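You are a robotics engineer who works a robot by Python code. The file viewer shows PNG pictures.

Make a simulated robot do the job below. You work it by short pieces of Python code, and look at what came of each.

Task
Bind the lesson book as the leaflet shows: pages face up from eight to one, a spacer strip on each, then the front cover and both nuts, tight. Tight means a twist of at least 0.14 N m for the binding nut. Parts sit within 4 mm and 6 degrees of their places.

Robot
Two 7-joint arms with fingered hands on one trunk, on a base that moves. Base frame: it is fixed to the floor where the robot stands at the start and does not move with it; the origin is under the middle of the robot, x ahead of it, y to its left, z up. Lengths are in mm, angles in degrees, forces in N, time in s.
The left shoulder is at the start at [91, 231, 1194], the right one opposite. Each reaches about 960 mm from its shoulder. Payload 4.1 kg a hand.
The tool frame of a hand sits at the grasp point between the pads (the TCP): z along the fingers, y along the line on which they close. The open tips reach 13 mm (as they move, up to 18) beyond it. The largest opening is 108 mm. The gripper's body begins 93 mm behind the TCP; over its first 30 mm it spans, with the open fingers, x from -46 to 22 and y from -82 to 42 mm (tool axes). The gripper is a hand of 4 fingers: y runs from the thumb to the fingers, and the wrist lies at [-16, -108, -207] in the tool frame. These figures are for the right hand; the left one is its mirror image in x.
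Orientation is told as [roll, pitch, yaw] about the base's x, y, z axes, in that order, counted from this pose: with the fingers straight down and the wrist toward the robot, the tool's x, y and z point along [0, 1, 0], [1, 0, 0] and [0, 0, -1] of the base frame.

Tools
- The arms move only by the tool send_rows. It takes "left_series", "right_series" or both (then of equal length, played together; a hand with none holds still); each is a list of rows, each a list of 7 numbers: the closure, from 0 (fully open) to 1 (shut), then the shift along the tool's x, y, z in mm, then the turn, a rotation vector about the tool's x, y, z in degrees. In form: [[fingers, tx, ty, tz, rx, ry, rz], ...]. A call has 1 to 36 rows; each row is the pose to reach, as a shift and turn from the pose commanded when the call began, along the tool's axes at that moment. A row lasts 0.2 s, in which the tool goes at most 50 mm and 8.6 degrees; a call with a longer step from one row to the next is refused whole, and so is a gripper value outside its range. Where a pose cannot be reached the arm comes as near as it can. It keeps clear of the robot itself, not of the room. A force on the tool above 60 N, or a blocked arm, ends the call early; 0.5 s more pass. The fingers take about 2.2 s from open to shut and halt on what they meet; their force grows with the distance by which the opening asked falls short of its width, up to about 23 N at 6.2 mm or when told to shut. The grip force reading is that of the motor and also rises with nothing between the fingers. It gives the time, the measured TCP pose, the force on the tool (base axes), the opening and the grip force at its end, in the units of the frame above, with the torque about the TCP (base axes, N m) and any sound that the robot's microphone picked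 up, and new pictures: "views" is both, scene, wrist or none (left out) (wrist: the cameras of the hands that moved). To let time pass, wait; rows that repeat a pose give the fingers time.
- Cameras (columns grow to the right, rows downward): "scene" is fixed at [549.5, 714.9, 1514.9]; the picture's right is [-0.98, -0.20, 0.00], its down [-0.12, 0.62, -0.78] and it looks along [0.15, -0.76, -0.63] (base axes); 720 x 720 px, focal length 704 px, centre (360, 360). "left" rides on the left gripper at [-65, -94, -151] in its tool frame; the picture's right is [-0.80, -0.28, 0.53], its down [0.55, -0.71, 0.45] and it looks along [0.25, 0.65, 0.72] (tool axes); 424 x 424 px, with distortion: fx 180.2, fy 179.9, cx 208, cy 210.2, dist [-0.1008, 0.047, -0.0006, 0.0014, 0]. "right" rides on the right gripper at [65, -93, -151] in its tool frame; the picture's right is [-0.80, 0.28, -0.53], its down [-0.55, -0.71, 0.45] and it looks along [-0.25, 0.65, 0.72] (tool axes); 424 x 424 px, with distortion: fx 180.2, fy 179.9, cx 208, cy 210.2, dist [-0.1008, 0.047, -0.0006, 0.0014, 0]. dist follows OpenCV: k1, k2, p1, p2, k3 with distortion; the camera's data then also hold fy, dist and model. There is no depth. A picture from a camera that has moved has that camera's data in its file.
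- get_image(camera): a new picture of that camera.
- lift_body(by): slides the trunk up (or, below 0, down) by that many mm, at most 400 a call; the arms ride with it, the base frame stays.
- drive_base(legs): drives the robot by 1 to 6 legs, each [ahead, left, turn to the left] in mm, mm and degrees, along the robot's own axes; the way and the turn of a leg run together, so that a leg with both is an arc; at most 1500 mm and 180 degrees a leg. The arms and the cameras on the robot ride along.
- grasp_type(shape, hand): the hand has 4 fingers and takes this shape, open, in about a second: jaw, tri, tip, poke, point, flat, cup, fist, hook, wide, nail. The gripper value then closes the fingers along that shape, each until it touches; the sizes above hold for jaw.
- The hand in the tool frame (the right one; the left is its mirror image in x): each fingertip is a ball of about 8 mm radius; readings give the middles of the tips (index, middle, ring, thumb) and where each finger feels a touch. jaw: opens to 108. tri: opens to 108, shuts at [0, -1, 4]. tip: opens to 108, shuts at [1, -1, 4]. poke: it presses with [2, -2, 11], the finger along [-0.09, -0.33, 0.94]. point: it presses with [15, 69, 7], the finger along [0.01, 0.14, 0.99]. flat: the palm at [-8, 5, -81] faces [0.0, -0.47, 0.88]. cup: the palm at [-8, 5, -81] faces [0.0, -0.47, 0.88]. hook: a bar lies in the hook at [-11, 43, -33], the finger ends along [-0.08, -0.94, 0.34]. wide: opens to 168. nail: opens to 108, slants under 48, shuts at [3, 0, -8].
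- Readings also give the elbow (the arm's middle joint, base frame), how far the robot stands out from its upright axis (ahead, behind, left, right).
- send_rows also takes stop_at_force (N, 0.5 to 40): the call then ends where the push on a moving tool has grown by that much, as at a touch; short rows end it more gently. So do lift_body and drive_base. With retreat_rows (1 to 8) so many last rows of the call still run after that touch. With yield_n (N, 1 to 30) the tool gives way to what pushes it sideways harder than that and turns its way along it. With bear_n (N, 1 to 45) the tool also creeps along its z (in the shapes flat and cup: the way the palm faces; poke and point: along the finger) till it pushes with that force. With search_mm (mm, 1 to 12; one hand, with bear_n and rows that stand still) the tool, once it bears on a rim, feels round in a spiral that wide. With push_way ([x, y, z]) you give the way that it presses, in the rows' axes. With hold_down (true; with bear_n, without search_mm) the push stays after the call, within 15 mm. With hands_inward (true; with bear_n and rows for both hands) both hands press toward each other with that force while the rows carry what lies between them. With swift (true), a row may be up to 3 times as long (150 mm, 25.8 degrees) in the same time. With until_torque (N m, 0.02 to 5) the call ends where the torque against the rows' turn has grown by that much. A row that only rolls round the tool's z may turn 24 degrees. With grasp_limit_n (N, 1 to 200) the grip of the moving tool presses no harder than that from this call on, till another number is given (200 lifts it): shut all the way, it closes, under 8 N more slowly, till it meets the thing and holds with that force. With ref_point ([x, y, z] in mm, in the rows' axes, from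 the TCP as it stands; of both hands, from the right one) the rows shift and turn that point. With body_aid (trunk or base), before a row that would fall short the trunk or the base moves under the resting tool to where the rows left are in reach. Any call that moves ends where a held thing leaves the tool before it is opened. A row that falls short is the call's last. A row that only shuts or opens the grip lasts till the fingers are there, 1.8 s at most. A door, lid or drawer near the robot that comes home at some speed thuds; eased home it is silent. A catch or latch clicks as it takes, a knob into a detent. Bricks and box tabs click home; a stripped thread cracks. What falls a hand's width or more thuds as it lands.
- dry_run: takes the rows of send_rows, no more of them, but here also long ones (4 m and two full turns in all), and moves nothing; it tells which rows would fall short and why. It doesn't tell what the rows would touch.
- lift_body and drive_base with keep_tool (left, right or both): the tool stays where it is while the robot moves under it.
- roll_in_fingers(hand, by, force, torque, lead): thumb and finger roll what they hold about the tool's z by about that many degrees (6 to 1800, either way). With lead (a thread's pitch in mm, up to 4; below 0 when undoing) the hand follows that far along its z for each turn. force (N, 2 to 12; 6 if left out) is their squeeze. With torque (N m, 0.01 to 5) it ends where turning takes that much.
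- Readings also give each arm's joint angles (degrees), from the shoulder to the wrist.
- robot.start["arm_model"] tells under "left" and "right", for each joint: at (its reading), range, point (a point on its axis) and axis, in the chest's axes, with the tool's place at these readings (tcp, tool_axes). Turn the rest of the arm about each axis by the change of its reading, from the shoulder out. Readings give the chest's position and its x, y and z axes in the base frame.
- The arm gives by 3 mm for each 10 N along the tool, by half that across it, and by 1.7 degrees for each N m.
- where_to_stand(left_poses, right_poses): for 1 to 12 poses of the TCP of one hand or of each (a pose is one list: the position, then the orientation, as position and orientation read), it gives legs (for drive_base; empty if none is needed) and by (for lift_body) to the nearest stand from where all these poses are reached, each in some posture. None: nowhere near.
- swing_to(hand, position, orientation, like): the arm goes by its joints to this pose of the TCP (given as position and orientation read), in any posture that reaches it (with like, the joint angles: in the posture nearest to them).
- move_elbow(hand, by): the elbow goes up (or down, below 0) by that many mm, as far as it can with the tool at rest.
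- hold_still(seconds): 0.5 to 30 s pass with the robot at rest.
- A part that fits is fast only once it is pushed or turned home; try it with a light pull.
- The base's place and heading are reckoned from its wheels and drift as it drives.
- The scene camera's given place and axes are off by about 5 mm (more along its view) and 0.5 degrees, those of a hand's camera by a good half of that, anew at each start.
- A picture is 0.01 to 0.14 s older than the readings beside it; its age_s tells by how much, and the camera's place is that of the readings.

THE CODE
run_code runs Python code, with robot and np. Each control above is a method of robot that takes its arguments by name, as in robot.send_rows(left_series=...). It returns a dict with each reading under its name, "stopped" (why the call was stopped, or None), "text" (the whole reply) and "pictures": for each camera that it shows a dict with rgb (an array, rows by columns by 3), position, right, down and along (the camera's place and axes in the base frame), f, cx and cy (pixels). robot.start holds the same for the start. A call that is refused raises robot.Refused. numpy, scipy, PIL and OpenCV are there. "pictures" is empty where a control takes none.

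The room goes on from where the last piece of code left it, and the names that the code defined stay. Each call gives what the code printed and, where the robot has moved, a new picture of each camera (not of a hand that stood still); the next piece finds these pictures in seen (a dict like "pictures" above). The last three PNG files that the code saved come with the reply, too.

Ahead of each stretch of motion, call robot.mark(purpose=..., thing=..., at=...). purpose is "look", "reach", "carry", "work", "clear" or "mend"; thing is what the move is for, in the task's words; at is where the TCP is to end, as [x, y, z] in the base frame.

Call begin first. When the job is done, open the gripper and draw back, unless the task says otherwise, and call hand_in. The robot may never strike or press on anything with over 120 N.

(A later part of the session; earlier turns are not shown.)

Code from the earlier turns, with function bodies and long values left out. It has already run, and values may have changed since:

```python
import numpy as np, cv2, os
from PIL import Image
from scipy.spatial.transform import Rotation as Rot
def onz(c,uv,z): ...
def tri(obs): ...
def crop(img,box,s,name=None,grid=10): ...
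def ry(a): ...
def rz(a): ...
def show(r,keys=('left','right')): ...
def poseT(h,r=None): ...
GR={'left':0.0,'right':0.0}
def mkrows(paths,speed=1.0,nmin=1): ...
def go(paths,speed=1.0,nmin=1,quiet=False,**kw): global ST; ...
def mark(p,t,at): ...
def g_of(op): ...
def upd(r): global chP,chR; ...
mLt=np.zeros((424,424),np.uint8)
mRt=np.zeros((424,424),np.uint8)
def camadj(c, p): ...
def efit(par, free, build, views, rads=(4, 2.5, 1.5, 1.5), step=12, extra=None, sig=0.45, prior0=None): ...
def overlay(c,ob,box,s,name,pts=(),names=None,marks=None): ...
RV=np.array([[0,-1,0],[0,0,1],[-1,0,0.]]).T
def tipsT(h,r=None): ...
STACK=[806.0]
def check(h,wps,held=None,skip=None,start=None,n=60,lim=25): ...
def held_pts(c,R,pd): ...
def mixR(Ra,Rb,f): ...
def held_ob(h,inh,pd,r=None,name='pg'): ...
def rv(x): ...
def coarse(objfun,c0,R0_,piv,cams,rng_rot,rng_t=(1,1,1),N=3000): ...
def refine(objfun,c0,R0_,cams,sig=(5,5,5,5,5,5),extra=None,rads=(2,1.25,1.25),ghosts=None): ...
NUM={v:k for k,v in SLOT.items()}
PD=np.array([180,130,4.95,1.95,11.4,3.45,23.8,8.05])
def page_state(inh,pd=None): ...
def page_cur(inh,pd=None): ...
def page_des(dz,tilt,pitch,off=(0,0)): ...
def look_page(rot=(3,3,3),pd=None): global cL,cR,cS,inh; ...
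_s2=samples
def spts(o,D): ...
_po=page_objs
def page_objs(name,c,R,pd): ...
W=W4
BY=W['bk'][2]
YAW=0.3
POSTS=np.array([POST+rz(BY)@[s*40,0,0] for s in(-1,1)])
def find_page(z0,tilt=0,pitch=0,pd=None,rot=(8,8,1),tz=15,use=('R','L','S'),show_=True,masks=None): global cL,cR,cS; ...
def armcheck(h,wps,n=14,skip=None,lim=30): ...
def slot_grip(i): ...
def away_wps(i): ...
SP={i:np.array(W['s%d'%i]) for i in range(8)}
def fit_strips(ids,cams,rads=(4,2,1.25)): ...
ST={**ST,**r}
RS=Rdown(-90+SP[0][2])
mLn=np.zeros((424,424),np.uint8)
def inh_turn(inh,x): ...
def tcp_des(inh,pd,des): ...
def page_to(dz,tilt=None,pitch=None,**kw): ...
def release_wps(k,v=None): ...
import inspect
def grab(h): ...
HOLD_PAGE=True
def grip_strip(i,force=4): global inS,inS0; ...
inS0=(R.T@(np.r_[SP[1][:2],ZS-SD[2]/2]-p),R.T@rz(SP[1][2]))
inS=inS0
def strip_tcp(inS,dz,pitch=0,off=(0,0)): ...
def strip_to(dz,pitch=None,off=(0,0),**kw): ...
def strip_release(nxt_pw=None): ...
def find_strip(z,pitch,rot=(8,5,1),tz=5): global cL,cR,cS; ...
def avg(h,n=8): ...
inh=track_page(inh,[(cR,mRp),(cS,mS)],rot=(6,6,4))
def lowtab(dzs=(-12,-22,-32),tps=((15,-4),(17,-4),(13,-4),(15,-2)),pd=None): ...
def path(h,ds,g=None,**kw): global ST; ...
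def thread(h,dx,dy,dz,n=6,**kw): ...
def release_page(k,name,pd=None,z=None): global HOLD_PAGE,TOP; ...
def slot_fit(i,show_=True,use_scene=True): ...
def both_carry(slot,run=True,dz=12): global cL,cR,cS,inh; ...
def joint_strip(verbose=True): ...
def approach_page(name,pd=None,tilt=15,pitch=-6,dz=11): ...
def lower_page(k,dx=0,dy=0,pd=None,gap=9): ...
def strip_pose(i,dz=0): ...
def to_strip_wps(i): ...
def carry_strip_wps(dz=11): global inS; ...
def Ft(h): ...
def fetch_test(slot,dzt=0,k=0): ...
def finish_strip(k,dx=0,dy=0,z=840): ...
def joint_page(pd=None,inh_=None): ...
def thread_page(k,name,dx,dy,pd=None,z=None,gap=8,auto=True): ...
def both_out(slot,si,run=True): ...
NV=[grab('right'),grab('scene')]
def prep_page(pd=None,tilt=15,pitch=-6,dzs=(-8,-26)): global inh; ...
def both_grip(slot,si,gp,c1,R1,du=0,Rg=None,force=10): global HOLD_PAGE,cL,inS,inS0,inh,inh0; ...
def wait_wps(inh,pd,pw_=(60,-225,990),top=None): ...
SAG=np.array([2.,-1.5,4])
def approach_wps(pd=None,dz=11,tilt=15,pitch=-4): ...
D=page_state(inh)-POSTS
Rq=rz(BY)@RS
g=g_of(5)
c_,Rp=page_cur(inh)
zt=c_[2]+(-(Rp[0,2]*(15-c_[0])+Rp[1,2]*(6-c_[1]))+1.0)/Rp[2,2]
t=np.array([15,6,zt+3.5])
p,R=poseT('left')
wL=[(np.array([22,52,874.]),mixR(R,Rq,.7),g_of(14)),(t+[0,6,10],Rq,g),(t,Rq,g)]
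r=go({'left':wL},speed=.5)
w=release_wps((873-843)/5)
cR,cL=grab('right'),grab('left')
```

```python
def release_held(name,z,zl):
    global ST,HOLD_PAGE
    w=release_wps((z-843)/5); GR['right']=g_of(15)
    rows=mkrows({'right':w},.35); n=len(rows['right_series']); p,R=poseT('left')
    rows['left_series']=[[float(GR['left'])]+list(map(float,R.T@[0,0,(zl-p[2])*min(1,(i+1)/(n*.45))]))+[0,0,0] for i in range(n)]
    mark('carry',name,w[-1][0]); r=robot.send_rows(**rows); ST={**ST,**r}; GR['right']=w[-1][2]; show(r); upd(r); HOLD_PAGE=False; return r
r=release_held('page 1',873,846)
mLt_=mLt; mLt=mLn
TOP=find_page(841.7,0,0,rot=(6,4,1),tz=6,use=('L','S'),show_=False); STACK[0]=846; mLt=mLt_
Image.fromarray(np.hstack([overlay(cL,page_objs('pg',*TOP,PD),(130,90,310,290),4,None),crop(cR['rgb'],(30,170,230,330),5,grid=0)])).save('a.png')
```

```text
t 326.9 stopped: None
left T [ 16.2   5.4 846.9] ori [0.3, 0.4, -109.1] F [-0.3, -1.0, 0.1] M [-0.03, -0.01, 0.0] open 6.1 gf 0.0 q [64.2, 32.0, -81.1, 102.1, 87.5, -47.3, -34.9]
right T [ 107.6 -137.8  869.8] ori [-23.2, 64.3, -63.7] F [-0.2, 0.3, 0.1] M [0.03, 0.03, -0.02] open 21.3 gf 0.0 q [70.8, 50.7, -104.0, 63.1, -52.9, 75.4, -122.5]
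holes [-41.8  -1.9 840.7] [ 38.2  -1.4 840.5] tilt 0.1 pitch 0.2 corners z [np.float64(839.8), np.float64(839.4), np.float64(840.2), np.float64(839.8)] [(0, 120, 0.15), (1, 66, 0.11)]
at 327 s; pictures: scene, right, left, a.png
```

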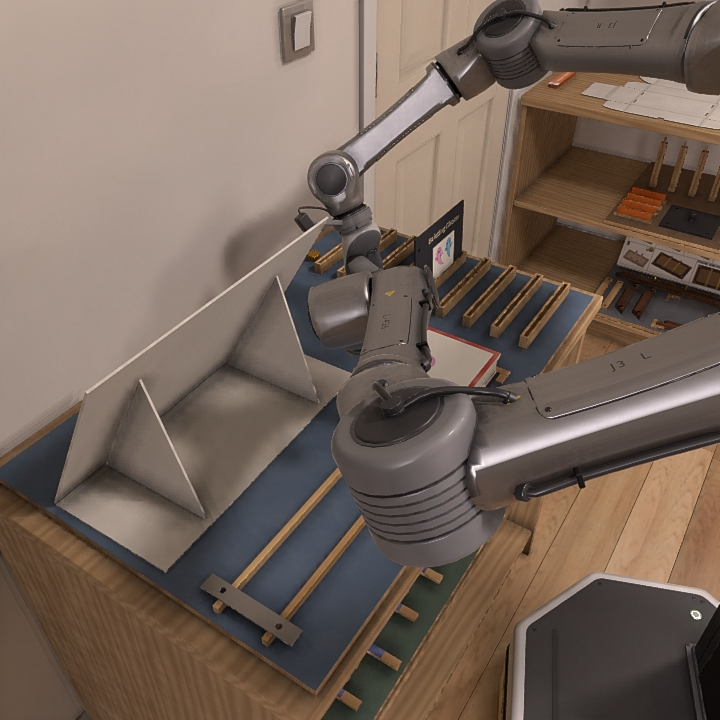

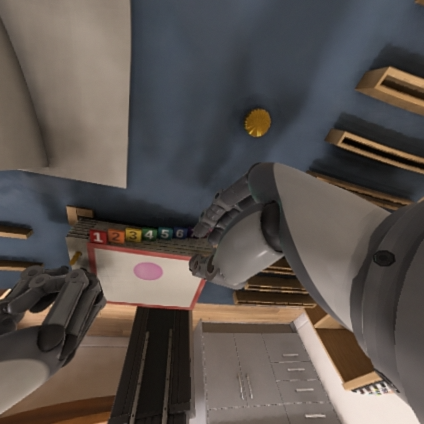

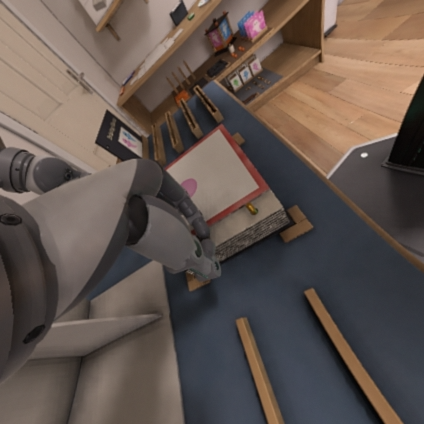

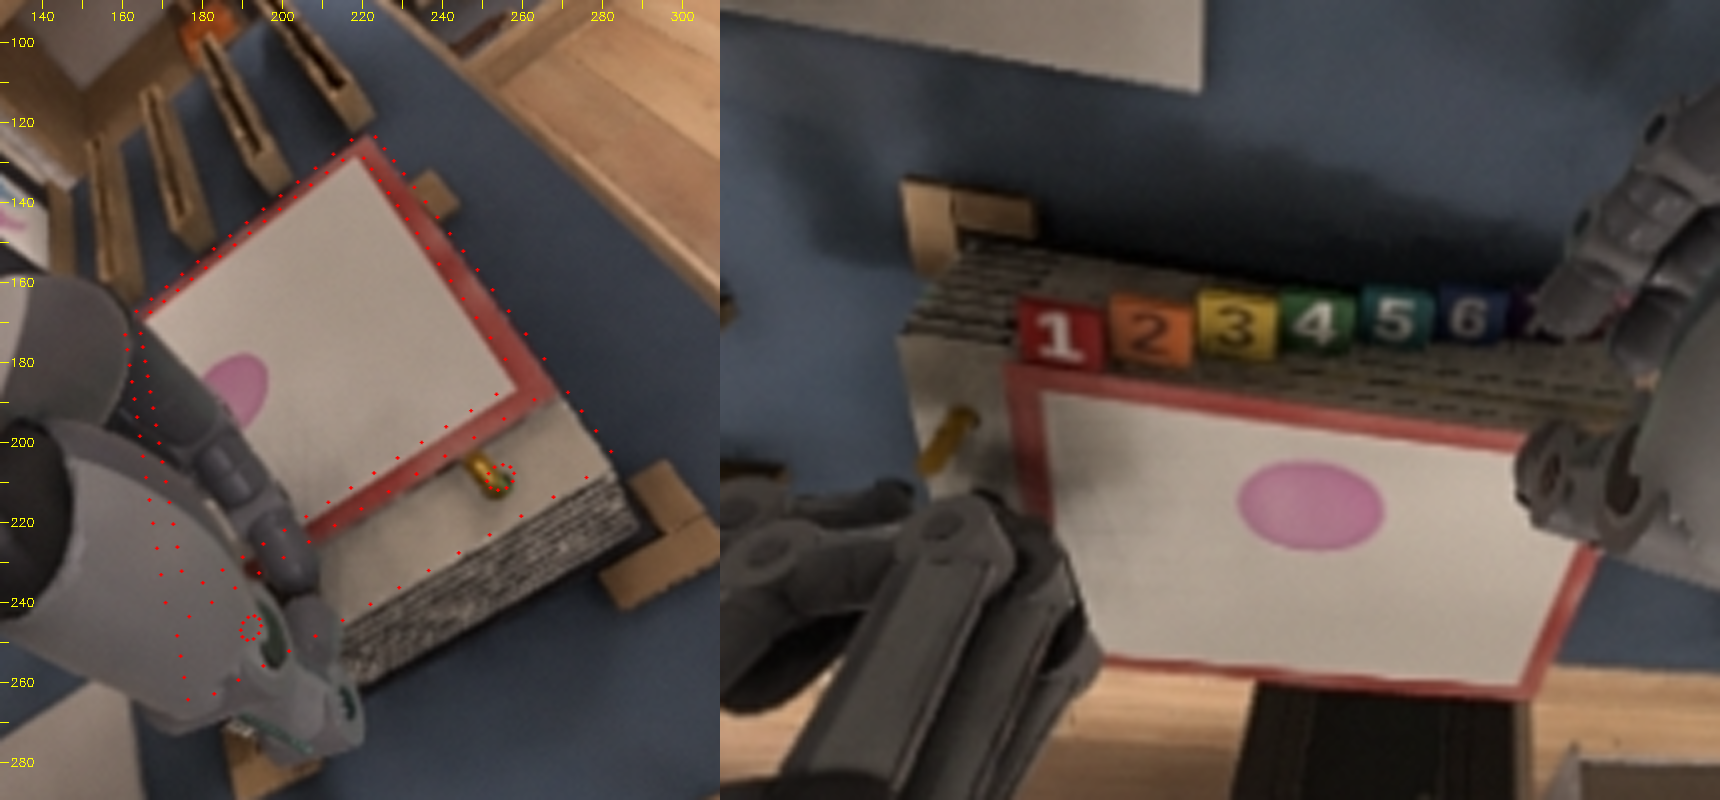

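```python
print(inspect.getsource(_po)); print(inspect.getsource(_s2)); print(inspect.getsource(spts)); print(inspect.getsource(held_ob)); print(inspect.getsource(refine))
print({k:np.round(v,1).tolist() for k,v in W.items()})
cS=grab('scene'); aS=avg('scene',6); aL=avg('left',6)
Image.fromarray(np.hstack([crop(aS['rgb'],(400,190,480,310),7,grid=0),crop(aL['rgb'],(85,95,160,175),10,grid=0)])).save('a.png')
```

```text
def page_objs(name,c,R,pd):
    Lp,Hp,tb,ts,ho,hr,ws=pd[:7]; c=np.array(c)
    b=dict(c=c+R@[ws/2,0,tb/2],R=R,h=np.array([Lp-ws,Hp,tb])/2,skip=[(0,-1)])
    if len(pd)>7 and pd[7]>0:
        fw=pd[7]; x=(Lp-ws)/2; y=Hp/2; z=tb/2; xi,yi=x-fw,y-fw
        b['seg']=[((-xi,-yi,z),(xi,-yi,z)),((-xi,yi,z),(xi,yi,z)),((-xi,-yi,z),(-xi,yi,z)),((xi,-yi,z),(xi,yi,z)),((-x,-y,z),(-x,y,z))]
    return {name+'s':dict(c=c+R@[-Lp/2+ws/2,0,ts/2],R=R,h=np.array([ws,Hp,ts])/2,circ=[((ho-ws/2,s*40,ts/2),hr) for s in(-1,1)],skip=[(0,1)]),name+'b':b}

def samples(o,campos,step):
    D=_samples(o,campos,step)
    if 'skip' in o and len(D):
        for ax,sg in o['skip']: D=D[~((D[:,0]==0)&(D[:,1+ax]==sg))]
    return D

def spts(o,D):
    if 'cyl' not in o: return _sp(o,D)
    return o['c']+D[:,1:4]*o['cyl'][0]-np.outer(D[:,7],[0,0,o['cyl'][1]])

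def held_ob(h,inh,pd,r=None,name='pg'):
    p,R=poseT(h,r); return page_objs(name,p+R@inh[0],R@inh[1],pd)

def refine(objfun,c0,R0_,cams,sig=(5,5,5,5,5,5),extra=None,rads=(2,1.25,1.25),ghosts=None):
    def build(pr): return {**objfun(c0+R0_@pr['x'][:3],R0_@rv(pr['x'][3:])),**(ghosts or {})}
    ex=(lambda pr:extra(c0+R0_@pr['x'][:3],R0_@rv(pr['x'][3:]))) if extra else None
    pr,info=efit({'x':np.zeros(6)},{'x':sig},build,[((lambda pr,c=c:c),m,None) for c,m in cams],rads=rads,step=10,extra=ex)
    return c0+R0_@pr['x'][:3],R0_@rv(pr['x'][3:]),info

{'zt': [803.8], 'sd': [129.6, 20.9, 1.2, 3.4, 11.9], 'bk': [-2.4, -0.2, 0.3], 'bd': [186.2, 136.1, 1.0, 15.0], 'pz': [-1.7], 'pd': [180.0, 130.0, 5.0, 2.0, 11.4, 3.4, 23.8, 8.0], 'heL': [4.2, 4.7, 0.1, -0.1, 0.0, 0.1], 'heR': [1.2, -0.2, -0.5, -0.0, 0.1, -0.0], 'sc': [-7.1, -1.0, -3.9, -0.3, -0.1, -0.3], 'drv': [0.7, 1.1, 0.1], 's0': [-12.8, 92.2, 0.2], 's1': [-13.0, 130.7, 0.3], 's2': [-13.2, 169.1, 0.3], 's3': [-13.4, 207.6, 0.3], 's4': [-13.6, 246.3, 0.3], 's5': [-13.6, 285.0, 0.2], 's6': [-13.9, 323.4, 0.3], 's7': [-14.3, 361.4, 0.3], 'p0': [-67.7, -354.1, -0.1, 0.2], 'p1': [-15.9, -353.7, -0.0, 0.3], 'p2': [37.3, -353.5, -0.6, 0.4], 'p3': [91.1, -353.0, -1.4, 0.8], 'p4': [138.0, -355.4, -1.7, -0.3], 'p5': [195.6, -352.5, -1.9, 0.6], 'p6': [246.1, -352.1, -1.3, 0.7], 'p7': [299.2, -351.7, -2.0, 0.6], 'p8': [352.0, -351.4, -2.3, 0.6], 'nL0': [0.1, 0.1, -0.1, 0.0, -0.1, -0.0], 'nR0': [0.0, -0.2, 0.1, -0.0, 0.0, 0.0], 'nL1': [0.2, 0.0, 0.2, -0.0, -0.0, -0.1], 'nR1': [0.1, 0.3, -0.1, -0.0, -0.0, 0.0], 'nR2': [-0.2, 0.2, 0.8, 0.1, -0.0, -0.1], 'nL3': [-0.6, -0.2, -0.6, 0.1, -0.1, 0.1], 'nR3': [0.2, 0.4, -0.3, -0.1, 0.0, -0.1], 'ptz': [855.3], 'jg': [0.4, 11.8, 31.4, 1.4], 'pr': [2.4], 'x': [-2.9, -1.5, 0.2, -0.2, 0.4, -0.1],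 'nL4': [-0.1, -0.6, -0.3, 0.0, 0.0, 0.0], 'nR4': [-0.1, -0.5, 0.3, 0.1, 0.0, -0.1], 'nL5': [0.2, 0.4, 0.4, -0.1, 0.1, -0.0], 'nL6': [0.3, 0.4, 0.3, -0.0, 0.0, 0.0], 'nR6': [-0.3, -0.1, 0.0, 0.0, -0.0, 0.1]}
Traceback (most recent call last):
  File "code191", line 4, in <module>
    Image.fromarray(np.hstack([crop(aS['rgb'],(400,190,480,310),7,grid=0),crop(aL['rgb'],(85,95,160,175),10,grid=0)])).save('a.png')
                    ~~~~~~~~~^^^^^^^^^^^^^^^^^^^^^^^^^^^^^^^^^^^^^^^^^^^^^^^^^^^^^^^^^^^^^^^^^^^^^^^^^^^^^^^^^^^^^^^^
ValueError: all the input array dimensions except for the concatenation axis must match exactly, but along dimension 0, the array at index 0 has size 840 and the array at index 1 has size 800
at 327 s; pictures: none, as the robot has not moved
```

```python
PDC=np.array([186.2,136.1,2.3,2.3,15.,3.5,22.,0])
NUM[4]='cover' if False else NUM.get(4,0)
_sg=slot_grip
def slot_grip(i): return np.array([137.5,-411.,925.]) if i==4 else _sg(i)
p,R=poseT('left'); t,Rt=strip_pose(7); g=g_of(25)
wL=[(p+[-1,14,12],R,GR['left']),(np.array([0,190,862.]),mixR(R,Rt,.6),g),(t+[0,-10,26],Rt,g),(t+[0,0,17],Rt,g)]
wR=away_wps(4)
check('right',wR); armcheck('right',wR); check('left',wL); armcheck('left',wL)
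rows=mkrows({'right':wR,'left':wL},.85); tx=robot.dry_run(**rows)['text'][:60]; print(tx)
if tx.startswith('every'):
    mark('reach','front cover',wR[-1][0]); r=go({'right':wR,'left':wL},speed=.85); upd(r)
    cL=grab('left'); ob=fit_strips([7],[(cL,mLn)]); overlay(cL,ob,(140,190,310,330),5,'a.png',pts=tipsT('left')[[0,3]])
    aR=avg('right',6); aS=avg('scene',6)
    Image.fromarray(np.hstack([crop(aR['rgb'],(50,170,230,310),6,grid=0),crop(aS['rgb'],(400,190,480,310),7,grid=0)])).save('b.png')
```

```text
clear: {('hand', 'board'): (24.2, np.float64(0.0), 16), ('hand', 'pg4'): (-0.7, np.float64(1.0), 1)}
arm: {} end q [  76.  106. -111.  113. -129.   19.  -99.]
clear: {('hand', 'stack'): (-12.2, np.float64(0.0), 0), ('hand', 'postF'): (3.1, np.float64(0.0), 1), ('hand', 'table'): (12.1, np.float64(1.0), 1)}
arm: {} end q [ 60.  47. -70.  64. 118. -80. -86.]
every row is in reach
left fingertips at the last pose, as n
t 330.4 stopped: None
right T [ 135.8 -416.7  949.5] ori [15.0, -0.2, -20.8] F [0.5, -0.2, -0.2] M [0.02, 0.05, 0.0] open 28.1 gf 0.0 q [73.4, 106.8, -108.0, 114.2, -130.7, 18.7, -98.0]
left T [-15.9 361.1 829.5] ori [-11.2, 0.1, -109.7] F [0.4, -0.6, -0.7] M [-0.02, 0.03, 0.0] open 25.7 gf 0.0 q [58.5, 46.6, -68.2, 64.4, 117.3, -81.0, -86.5]
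{7: array([-12.4, 363.8,   0.9])} [(0, 18, 0.12)]
at 330 s; pictures: scene, right, left, a.png, b.png
```

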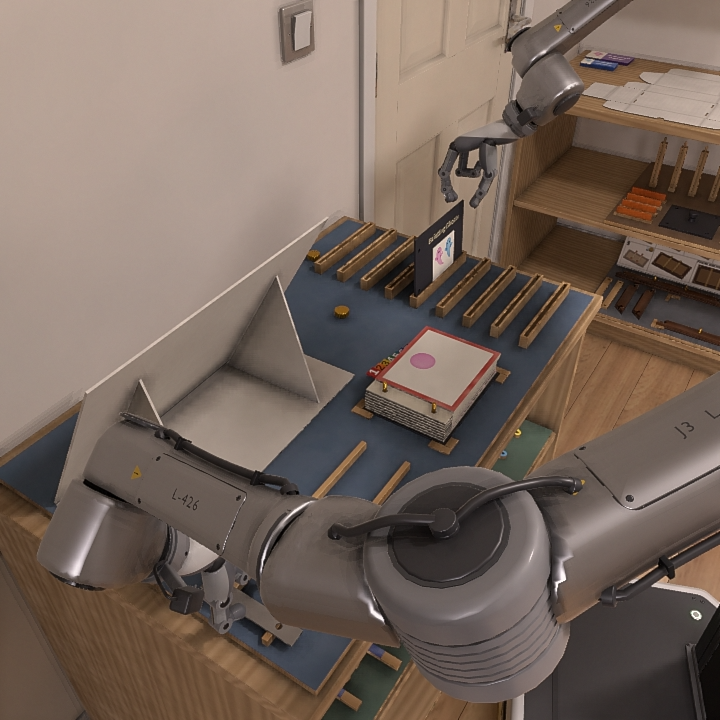

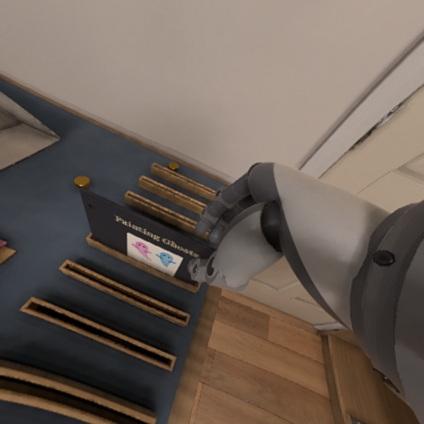

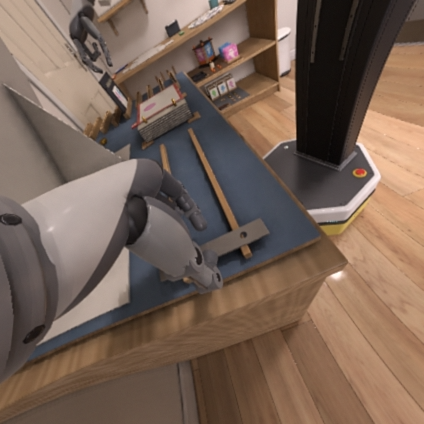

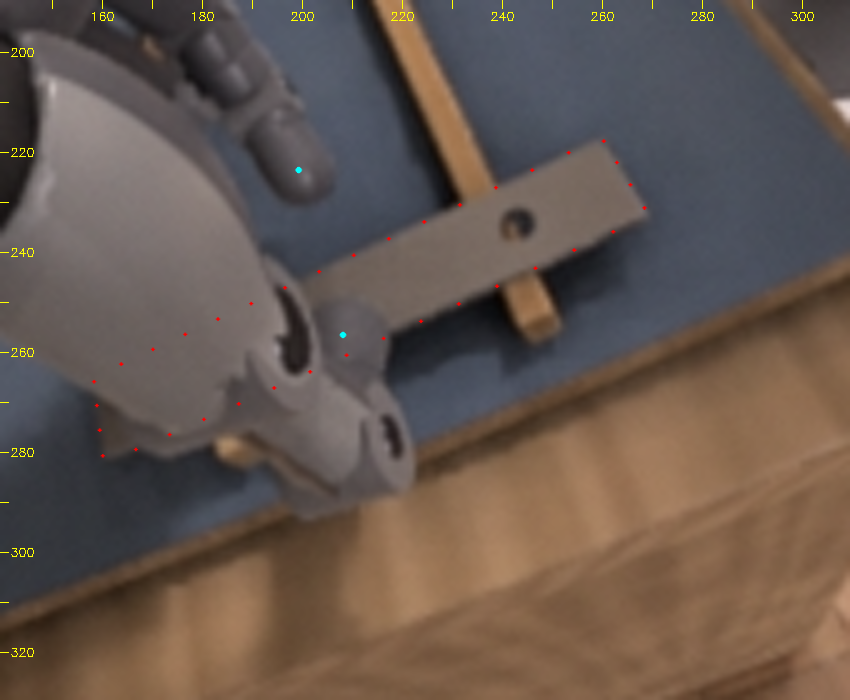

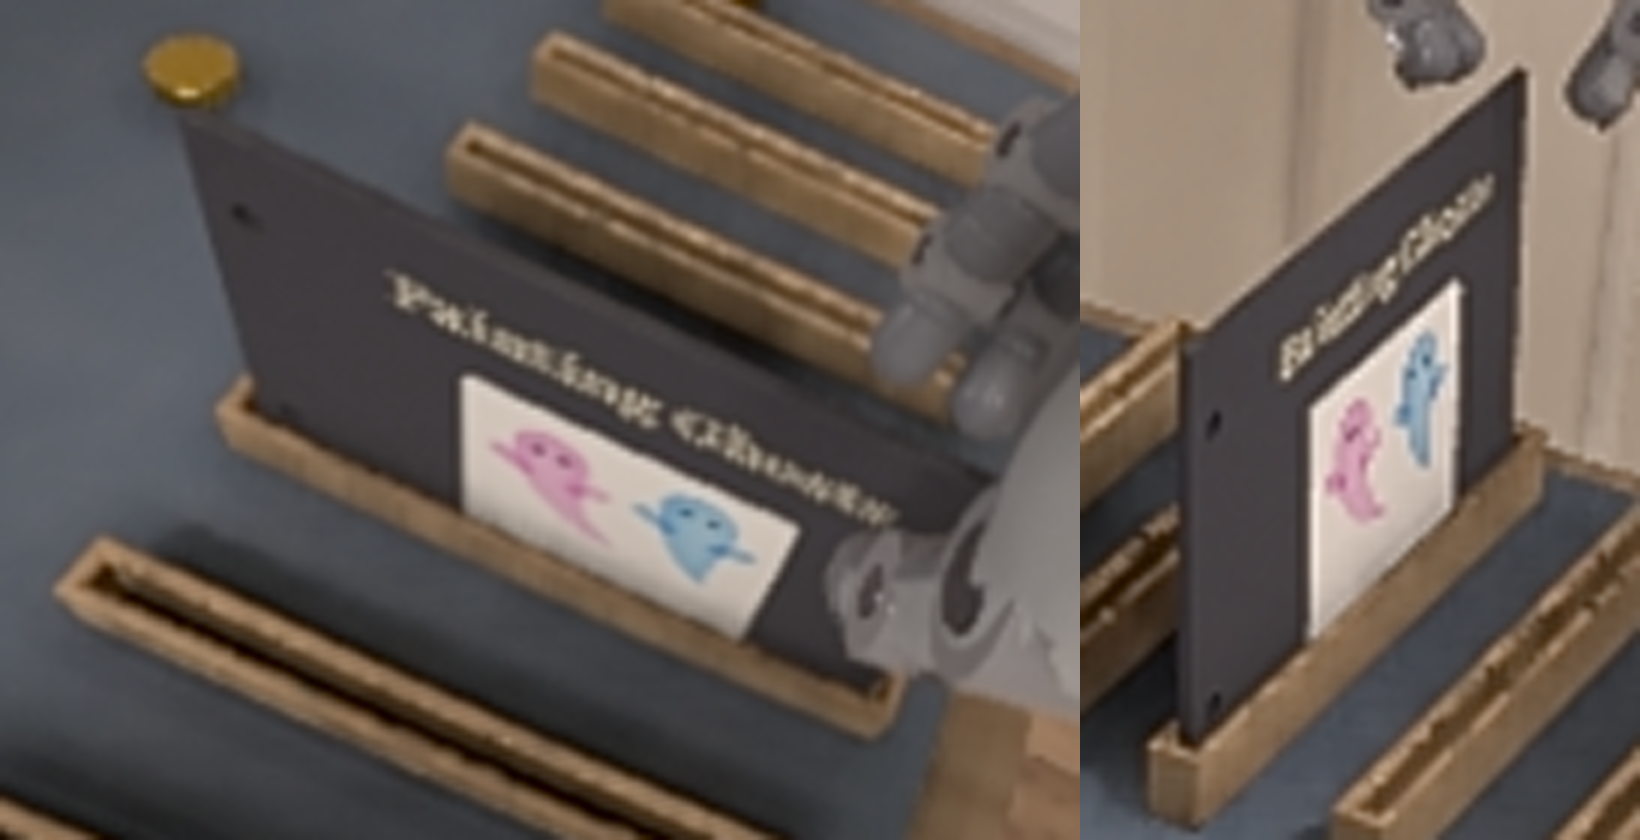

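```python
LAB=np.array([-30.,55.,-52.,20.])
_page_objs=page_objs
def cover_objs(name,c,R,pd,lab=None):
    lab=LAB if lab is None else lab; x0,x1,y0,y1=lab; z=pd[2]/2
    return {name+'c':dict(c=np.array(c)+R@[0,0,z],R=R,h=np.array(pd[:3])/2,circ=[((pd[4]-pd[0]/2,s*40,0.),pd[5]) for s in(-1,1)],
        seg=[((x0,y0,z),(x1,y0,z)),((x0,y1,z),(x1,y1,z)),((x0,y0,z),(x0,y1,z)),((x1,y0,z),(x1,y1,z))])}
def page_objs(name,c,R,pd): return cover_objs(name,c,R,pd) if pd[0]>183 else _page_objs(name,c,R,pd)
cR,cS=grab('right'),grab('scene')
Rp=rz(YAW)@RV; c0=np.array([139.5,-352.5,804+68.]); fun=lambda c_,R_:{k:{**v,'seg':[]} for k,v in cover_objs('pg',c_,R_,PDC).items()}
gh={'rk':dict(c=np.array([c0[0],-352,814.5]),R=np.eye(3),h=np.array([9,99,12.]),ghost=True)}
c0,Rp=coarse(fun,c0,Rp,c0-[0,0,60],[(cR,mRt),(cS,None)],(4,1,.3),(4,1.2,5))
c1,R1,info=refine(fun,c0,Rp,[(cR,mRt),(cS,None)],sig=(2,1,2,2,.3,.1),rads=(2,1.5,1.25),ghosts=gh); print(c1,np.degrees(Rot.from_matrix(R1@RV.T).as_rotvec()),info['stat'])
def onplane(c,px,c1,R1,z):
    X=onz(c,np.array(px,float),0.); X=np.array(X).reshape(-1)[:3]; d=X-c['position']; n=R1[:,2]; s=((c1+n*z-c['position'])@n)/(d@n); return (c['position']+s*d-c1)@R1
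for px in[(127,232.5),(183.3,257.3),(90,205.5),(98,238.5)]: print(px,onplane(cR,px,c1,R1,PDC[2]))
for px in[(432.8,248),(454.3,230),(419,250.3),(419.2,290.5)]: print(px,onplane(cS,px,c1,R1,PDC[2]))
Image.fromarray(np.hstack([overlay(aR,fun(c1,R1),(50,170,230,310),6,None),overlay(aS,fun(c1,R1),(400,190,480,310),7,None)])).save('b.png')
```

```text
[ 139.8 -348.1  866.8] [0.2 3.9 1.1] [(0, 24, 0.44), (1, 71, 0.32)]
(127, 232.5) [-22.1  27.    2.3]
(183.3, 257.3) [55.9 27.7  2.3]
(90, 205.5) [-70.6  49.1   2.3]
(98, 238.5) [-69.6 -26.9   2.3]
(432.8, 248) [-27.8  22.6   2.3]
(454.3, 230) [57.  19.4  2.3]
(419, 250.3) [-78.3  42.2   2.3]
(419.2, 290.5) [-77.9 -37.3   2.3]
at 330 s; pictures: b.png
```

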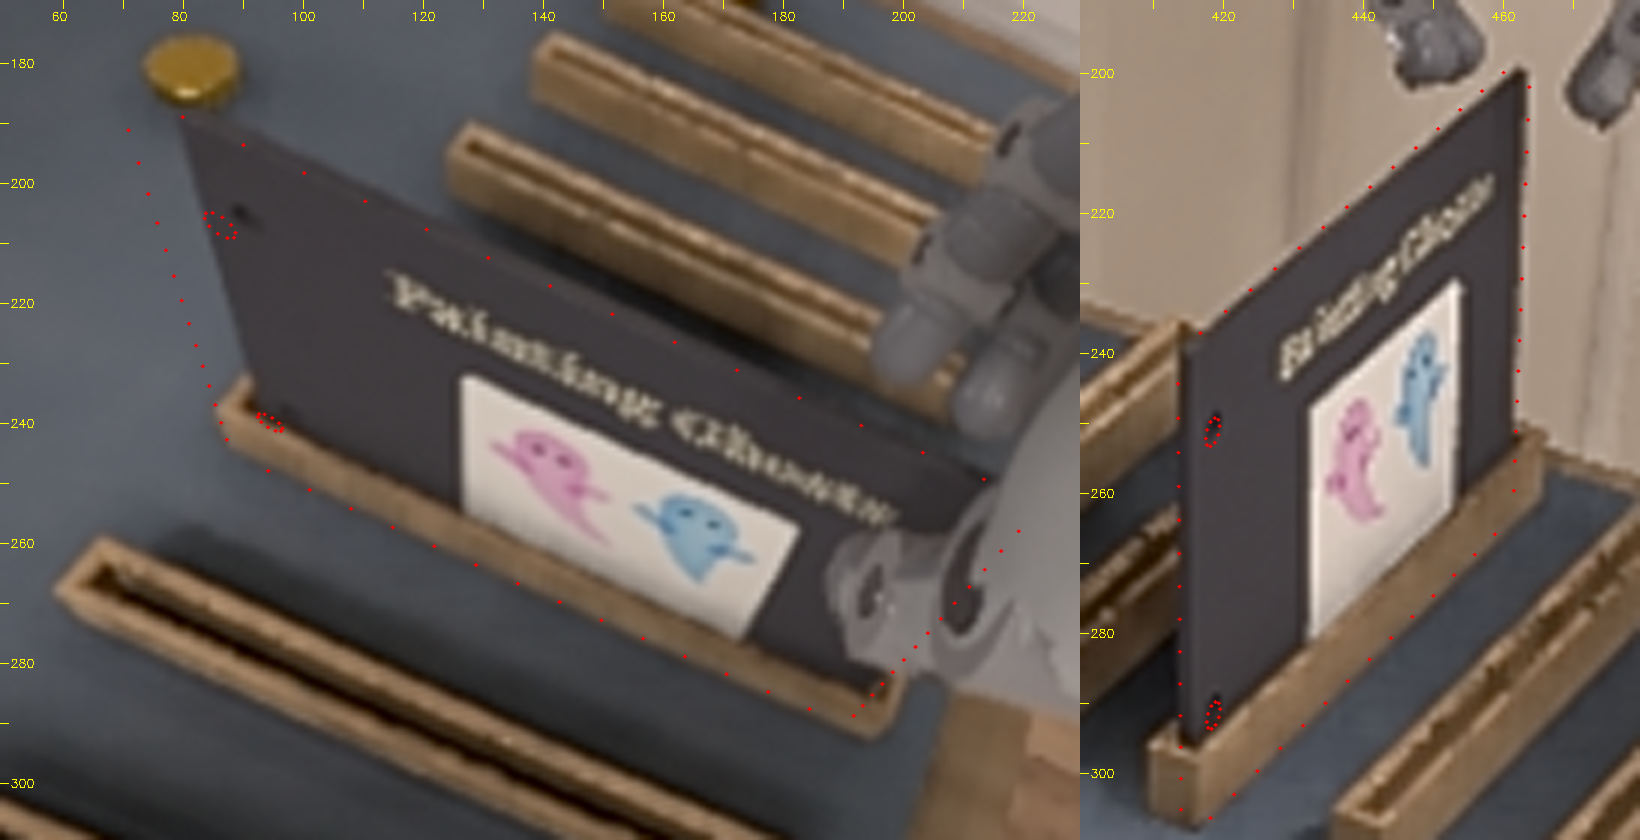

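```python
pairs={'hole top':((90,205.5),(419,250.3)),'hole low':((98,238.5),(419.2,290.5)),'lab TL':((126.7,232.3),(432.6,247.6)),'lab TR':((183.3,257.3),(454.3,229.6)),'corner':((79.7,188.3),(415,237.8))}
for k,(a,b) in pairs.items():
    try: print(k,tri([(cR,a),(cS,b)]))
    except Exception as e: print(k,tri([cR,cS],[a,b]))
```

```text
hole top (array([ 142. , -273.3,  907.9]), [array([-0.5,  1.1]), array([-0.7, -0.6])])
hole low (array([ 136.8, -273.6,  828. ]), [array([-0.4,  1. ]), array([-0.8, -0.5])])
lab TL (array([ 141.1, -323.9,  888.2]), [array([-0.1,  0.3]), array([-0.2, -0.1])])
lab TR (array([ 141.6, -404.6,  887.7]), [array([-0.4,  1.4]), array([-0.8, -0.5])])
corner (array([ 144.6, -264.5,  933.9]), [array([ 0.1, -0.3]), array([0.2, 0.1])])
at 330 s; pictures: none, as the robot has not moved
```

```python
Rp=rz(YAW)@ry(3.7)@RV; c0=np.array([141.2,-351.5,868.5])
def build(pr):
    pd=np.r_[pr['d'][:3],pr['d'][2],pr['d'][3],3.5,22,0]
    return {**cover_objs('pg',c0+Rp@pr['x'][:3],Rp@rv(pr['x'][3:]),pd,pr['lab']),**gh}
par={'x':np.zeros(6),'d':[180,130,3,12],'lab':[-28,53,-52,20],'c0':np.zeros(6),'c1':np.zeros(6)}
fr={'x':[2,1,2,2,.3,.1],'d':[2,2,1,1],'lab':[3,3,0,3],'c0':[.7]*3+[.1]*3,'c1':[.7]*3+[.03]*3}
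pr,info=efit(par,fr,build,[((lambda pr:camadj(cR,pr['c0'])),mRt,None),((lambda pr:camadj(cS,pr['c1'])),None,None)],rads=(2.5,1.5,1.25),step=6)
print({k:np.round(v,1).tolist() for k,v in pr.items()},info['stat'],info['sd']['d'].round(1))
c1,R1=c0+Rp@pr['x'][:3],Rp@rv(pr['x'][3:]); ob=build(pr); ob.pop('rk')
Image.fromarray(np.hstack([overlay(camadj(aR,pr['c0']),ob,(50,170,230,310),6,None),overlay(camadj(aS,pr['c1']),ob,(400,190,480,310),7,None)])).save('b.png')
```

```text
{'x': [0.5, -0.2, 1.1, -1.1, -0.1, 0.0], 'd': [177.3, 135.6, 0.9, 10.9], 'lab': [-28.4, 51.0, -52.0, 22.5], 'c0': [-0.9, 0.7, 0.7, 0.1, -0.0, 0.0], 'c1': [-0.1, -1.3, -0.4, 0.1, 0.0, -0.0]} [(0, 101, 0.21), (1, 119, 0.24)] [0.7 0.7 0.4 0.4]
at 330 s; pictures: b.png
```

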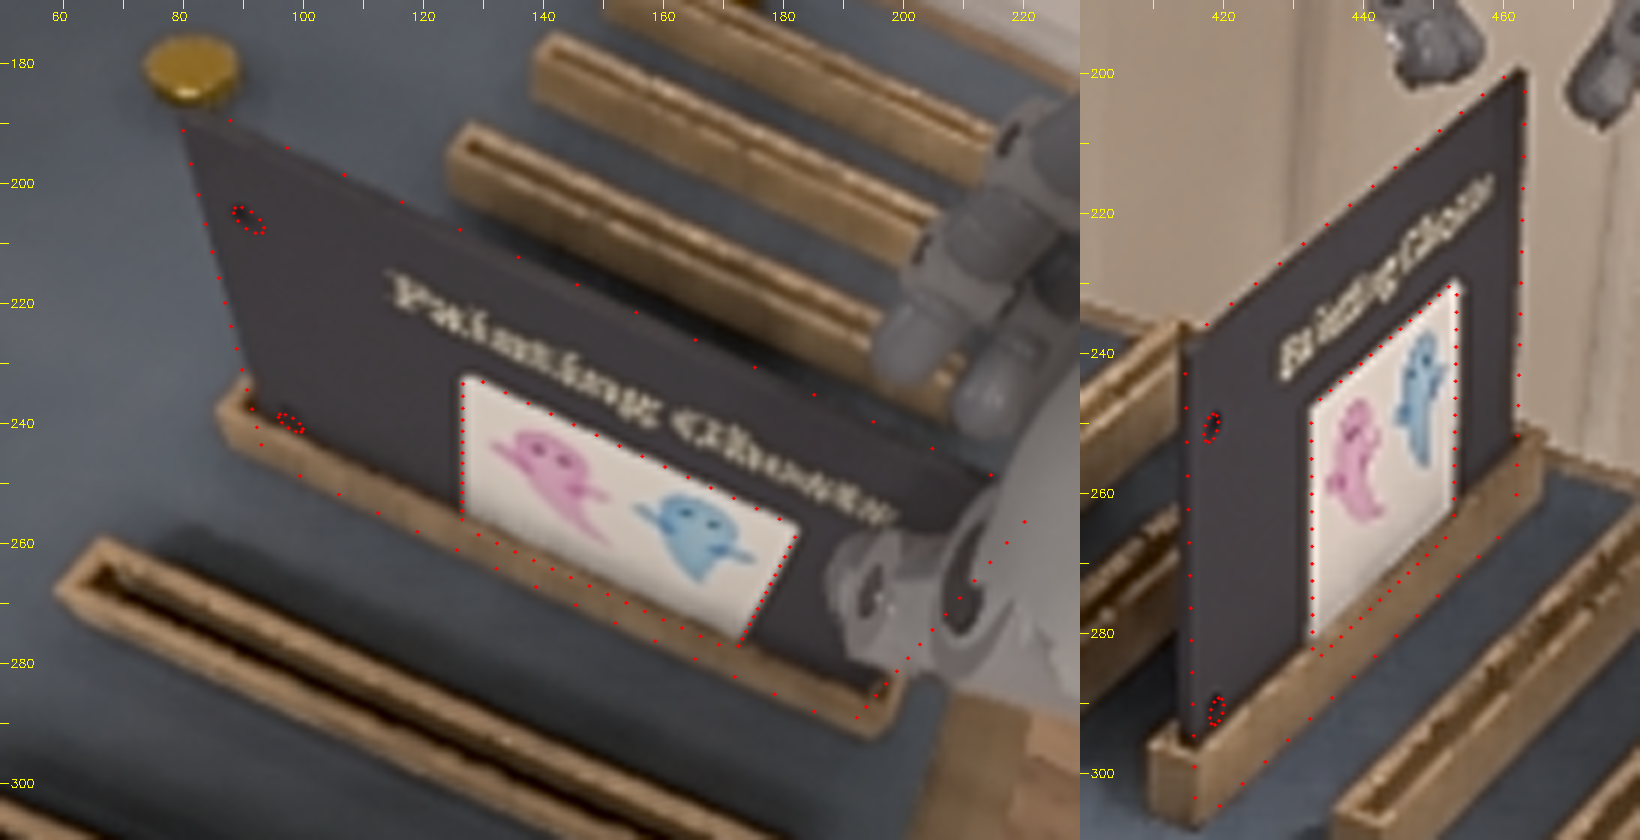

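```python
c0=np.array([142.5,-351.5,868.5])
par={'x':np.zeros(6),'d':[180,130,4.5,12],'lab':[-28,53,-52,22],'c0':np.zeros(6),'c1':np.zeros(6)}
fr={'x':[2,1,2,2,.3,.1],'d':[.3,.3,1,.5],'lab':[3,3,0,3],'c0':[.7]*3+[.1]*3,'c1':[1]*3+[.03]*3}
pr,info=efit(par,fr,build,[((lambda pr:camadj(cR,pr['c0'])),mRt,None),((lambda pr:camadj(cS,pr['c1'])),None,None)],rads=(2,1.5,1.25),step=6)
print({k:np.round(v,1).tolist() for k,v in pr.items()},info['stat'],info['sd']['d'].round(1))
c1,R1=c0+Rp@pr['x'][:3],Rp@rv(pr['x'][3:]); ob=build(pr); ob.pop('rk'); print(c1,c1+R1@[55.5,50,pr['d'][2]/2])
Image.fromarray(np.hstack([overlay(camadj(aR,pr['c0']),ob,(50,170,230,310),6,None),overlay(camadj(aS,pr['c1']),ob,(400,190,480,310),7,None)])).save('b.png')
```

```text
{'x': [0.2, -1.1, 0.8, -2.2, 0.2, -0.0], 'd': [179.9, 130.5, 2.2, 11.3], 'lab': [-28.0, 51.7, -52.0, 22.3], 'c0': [-0.4, 0.1, -0.0, 0.0, -0.0, 0.0], 'c1': [-0.3, -1.6, -0.2, 0.0, -0.0, -0.0]} [(0, 97, 0.2), (1, 112, 0.31)] [0.3 0.3 0.4 0.3]
[ 141.6 -351.7  867.5] [ 146.1 -407.2  917.3]
at 330 s; pictures: b.png
```

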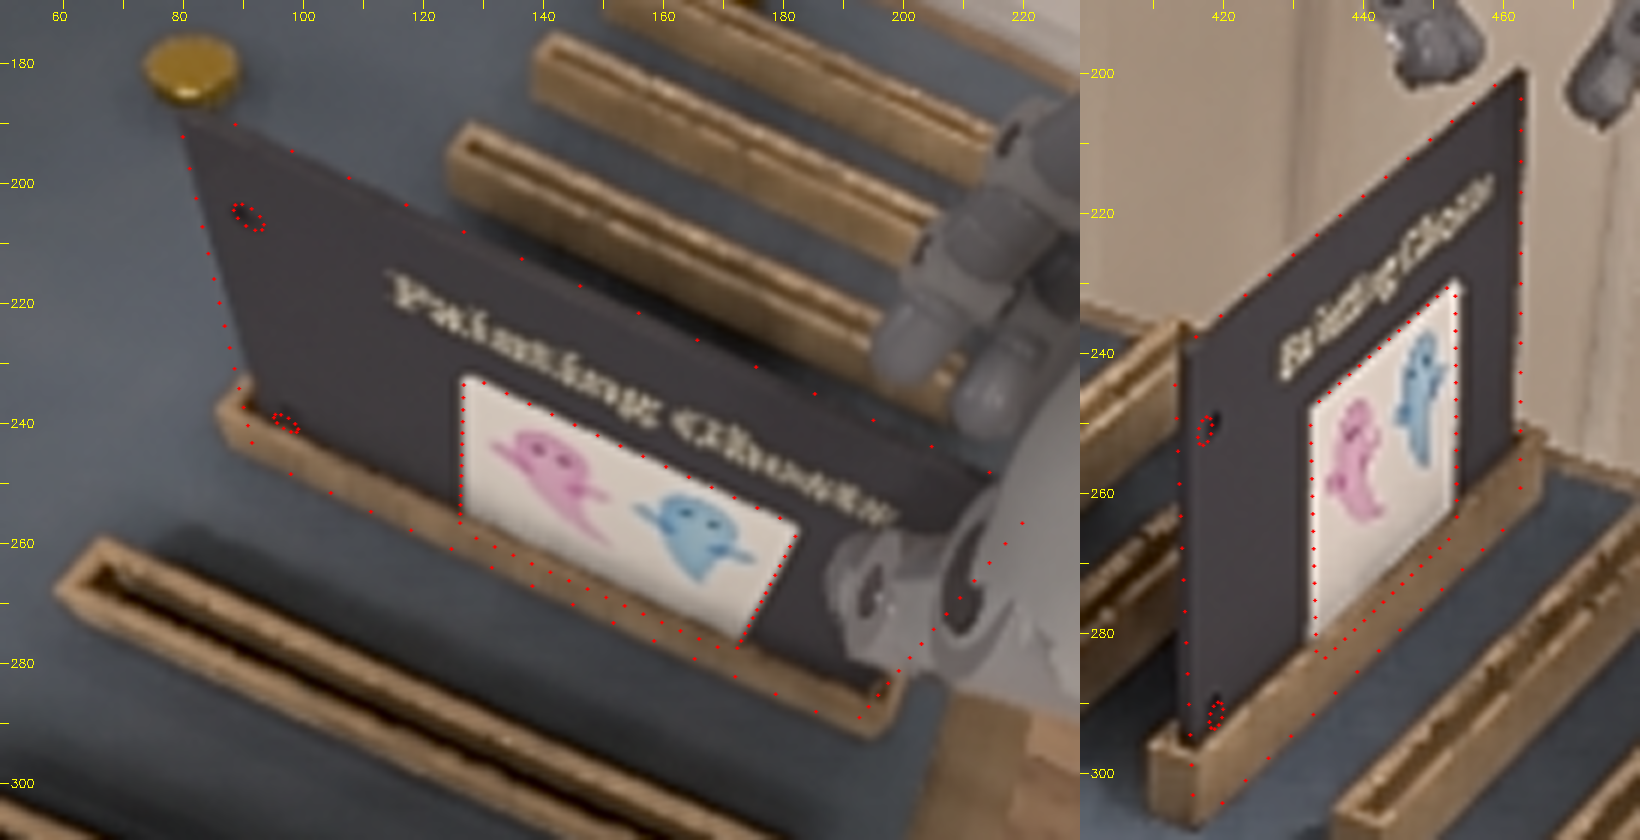

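```python
PDC=np.array([180.,130.,3.,3.,12.,3.5,22.,0]); LAB=np.array([-28.,52.,-52.,22.3])
def page_objs(name,c,R,pd): return cover_objs(name,c,R,pd) if pd[7]==0 else _page_objs(name,c,R,pd)
NV.append(cR)
SP[7]=SP[7]+[-.7,2.6,0]
gp=np.array([141.5,-407.5,918.3])
r=both_grip(4,7,gp,np.array([141.5,-351.7,868.5]),R1)
```

```text
t 332.4 stopped: None
right T [ 144.7 -408.3  920.2] ori [15.0, -0.2, -21.3] F [-0.1, 0.4, 0.2] M [0.01, 0.01, -0.02] open 28.1 gf 0.1 q [74.5, 101.7, -110.9, 113.6, -142.7, 20.4, -84.0]
left T [-16.3 361.4 812.6] ori [-11.1, 0.2, -109.5] F [-0.6, -0.2, -0.6] M [-0.01, -0.02, 0.02] open 25.7 gf 0.1 q [58.4, 45.4, -69.6, 62.0, 117.6, -80.0, -88.2]
t 334.9 stopped: None
right T [ 144.9 -408.3  920.1] ori [14.9, -0.2, -21.3] F [0.2, 0.3, 0.0] M [0.02, 0.02, 0.02] open 0.0 gf 10.9 q [74.5, 101.7, -110.8, 113.6, -142.8, 20.4, -84.0]
[[9.6, 0.4, 3.8], [-9.7, 0.1, 3.6], None, [0.7, -3.9, 2.6]]
t 336.6 stopped: None
left T [-16.4 361.5 813. ] ori [-11.1, 0.2, -109.5] F [0.3, -0.2, 1.5] M [-0.05, 0.01, 0.02] open 16.2 gf 4.0 q [58.5, 45.4, -69.6, 62.0, 117.7, -80.1, -88.2]
[[-0.9, 9.6, -3.7], None, None, [0.9, -11.6, -3.0]] [[-2.1, 14.4, -8.0], [9.4, -3.9, -59.0], [27.1, -5.9, -67.0], [-0.9, -17.0, -8.9]]
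{7: array([-13.1, 365. ,  -0.7])} [(0, 16, 0.19)]
[ 2.9 -3.3 -2.7]
at 337 s; pictures: scene, right, left, a.png
```

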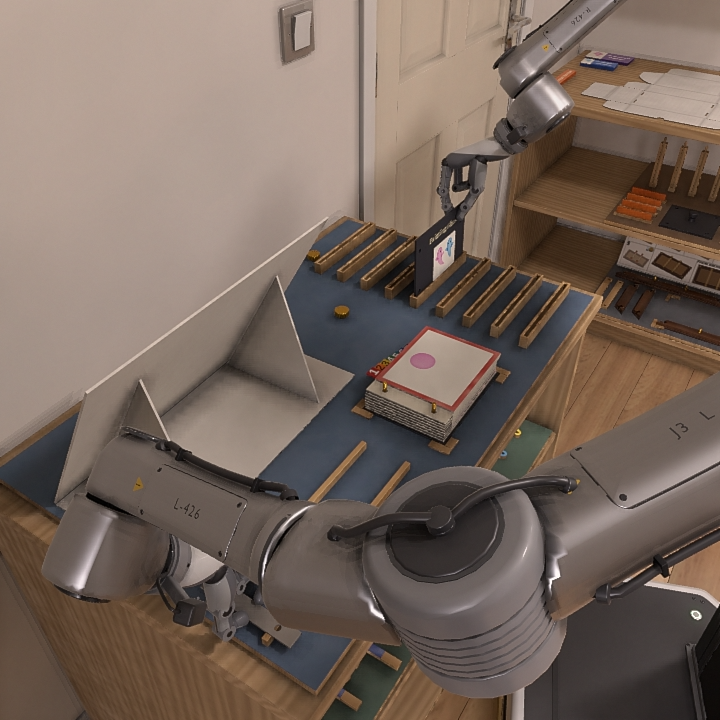

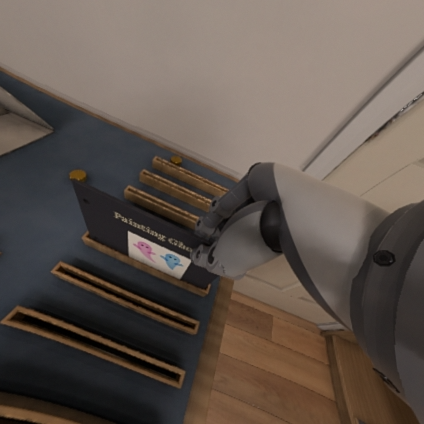

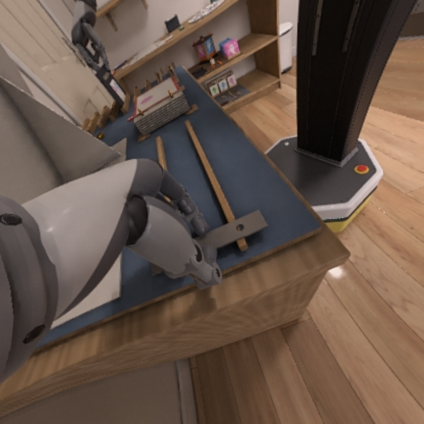

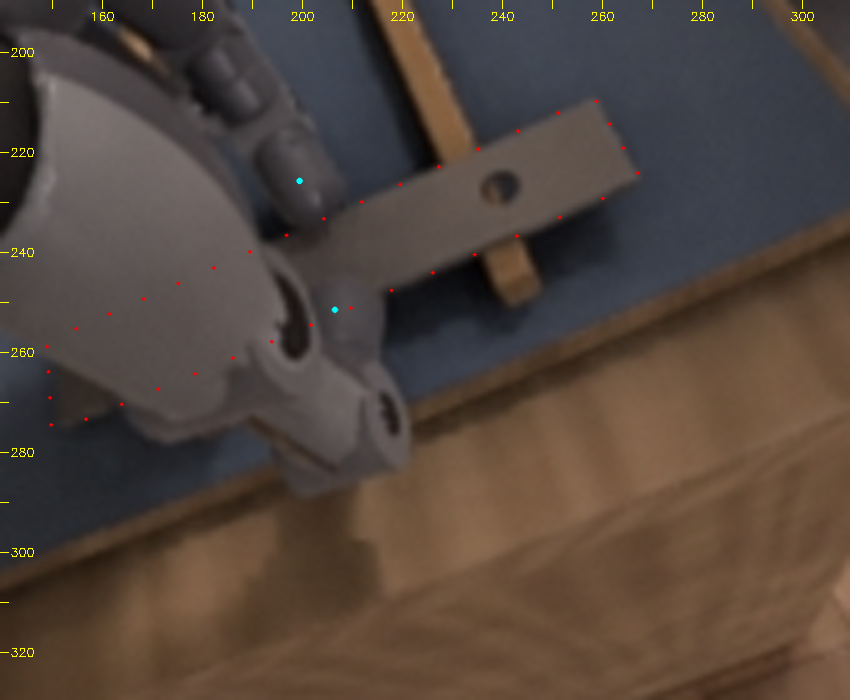

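```python
PDC[2]=PDC[3]=4.
def carry_strip_wps(dz=11):
    global inS
    inS=(np.array([2.3,.6,-.8]),inS0[1]@rv([0,-7.5,-.8]))
    p,R=poseT('left'); t,Rt=strip_tcp(inS,dz,-4)
    return [(p+[0,0,16],R,1.),(np.array([p[0]+(t[0]-p[0])*.3,p[1]-(p[1]-t[1])*.25,t[2]-8]),mixR(R,Rt,.3),1.),(t+[0,40,8],Rt,1.),(t,Rt,1.)]
def wait_wps(inh,pd,pw_=(60,-225,990),top=None):
    p,R=poseT('right'); _,Rh=tcp_des(inh_turn(inh,SAG),pd,page_des(10,14,-4)); pw_=np.array(pw_,float)
    return [(p+[0,0,40],R,1.),(p+[-2,8,86],mixR(R,Rh,.04),1.),(np.array([p[0]+(pw_[0]-p[0])*.5,-320,1030]),mixR(R,Rh,.45),1.),(pw_,Rh,1.)]
SAG=np.array([4.,-2,3])
r=both_carry(4,dz=12)
Image.fromarray(np.hstack([overlay(cS,held_ob('right',inh,PDC),(380,190,560,340),4,None),overlay(cR,held_ob('right',inh,PDC),(60,170,240,320),4,None)])).save('b.png')
```

```text
clear: {('held', 'table'): (-0.4, np.float64(0.0), 0)}
clear: {('held', 'table'): (-39.9, np.float64(0.0), 0)}
arm: {} end q [  80.   64. -117.   74.  -34.   88. -133.]
arm: {} end q [ 68.  29. -79.  95. 105. -56. -36.]
24 every row is in reach
left fingertips at the last pose, as now bent (base frame): [[628.0, -31.0, 879.0], [657.0, -21.0, 925.0], [675.0, -25.0, 929.0], [638.0, -2.0, 879.0]]
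right fingertips at the la
t 341.9 stopped: None
right T [  61.2 -220.5  999.1] ori [-71.9, 78.0, -111.8] F [-0.5, 0.3, -1.0] M [-0.05, 0.0, 0.0] open 0.0 gf 9.8 q [77.0, 65.6, -111.9, 75.3, -36.7, 89.2, -130.4]
left T [ -3.9   0.2 869.2] ori [-14.2, 0.2, -106.8] F [0.2, 0.2, -0.7] M [0.01, -0.01, 0.01] open 15.2 gf 3.4 q [67.5, 30.1, -79.5, 96.6, 103.9, -55.1, -34.9]
[[2.7, 10.4, -0.9], None, None, [1.7, -11.2, -1.7]] [[10.5, 0.9, 5.3], [-8.4, -0.9, 4.9], None, [0.5, -3.8, 1.9]]
turn in hand [ 6.9 -8.9  2.9] grip on page [55.3 50.1  2. ] [(0, 117, 0.2), (1, 85, 0.3)]
holes-posts N [ 12.8 -95.7  83.2] F [ 12.3 -95.2  91.9] tilt 21.0 pitch -6.2 yaw 1.4
in hand [ 1.8  0.1 -1. ] [  3.2 -11.7   0.8] holes-posts N [ 0.6 -0.2  4.2] F [-0.4  1.9 16.2] pitch -8.6 [(0, 66, 0.19), (1, 70, 0.17)] sd [0.2 0.2 0.3 0.9 0.3 0.2]
at 342 s; pictures: scene, right, left, a.png, b.png
```

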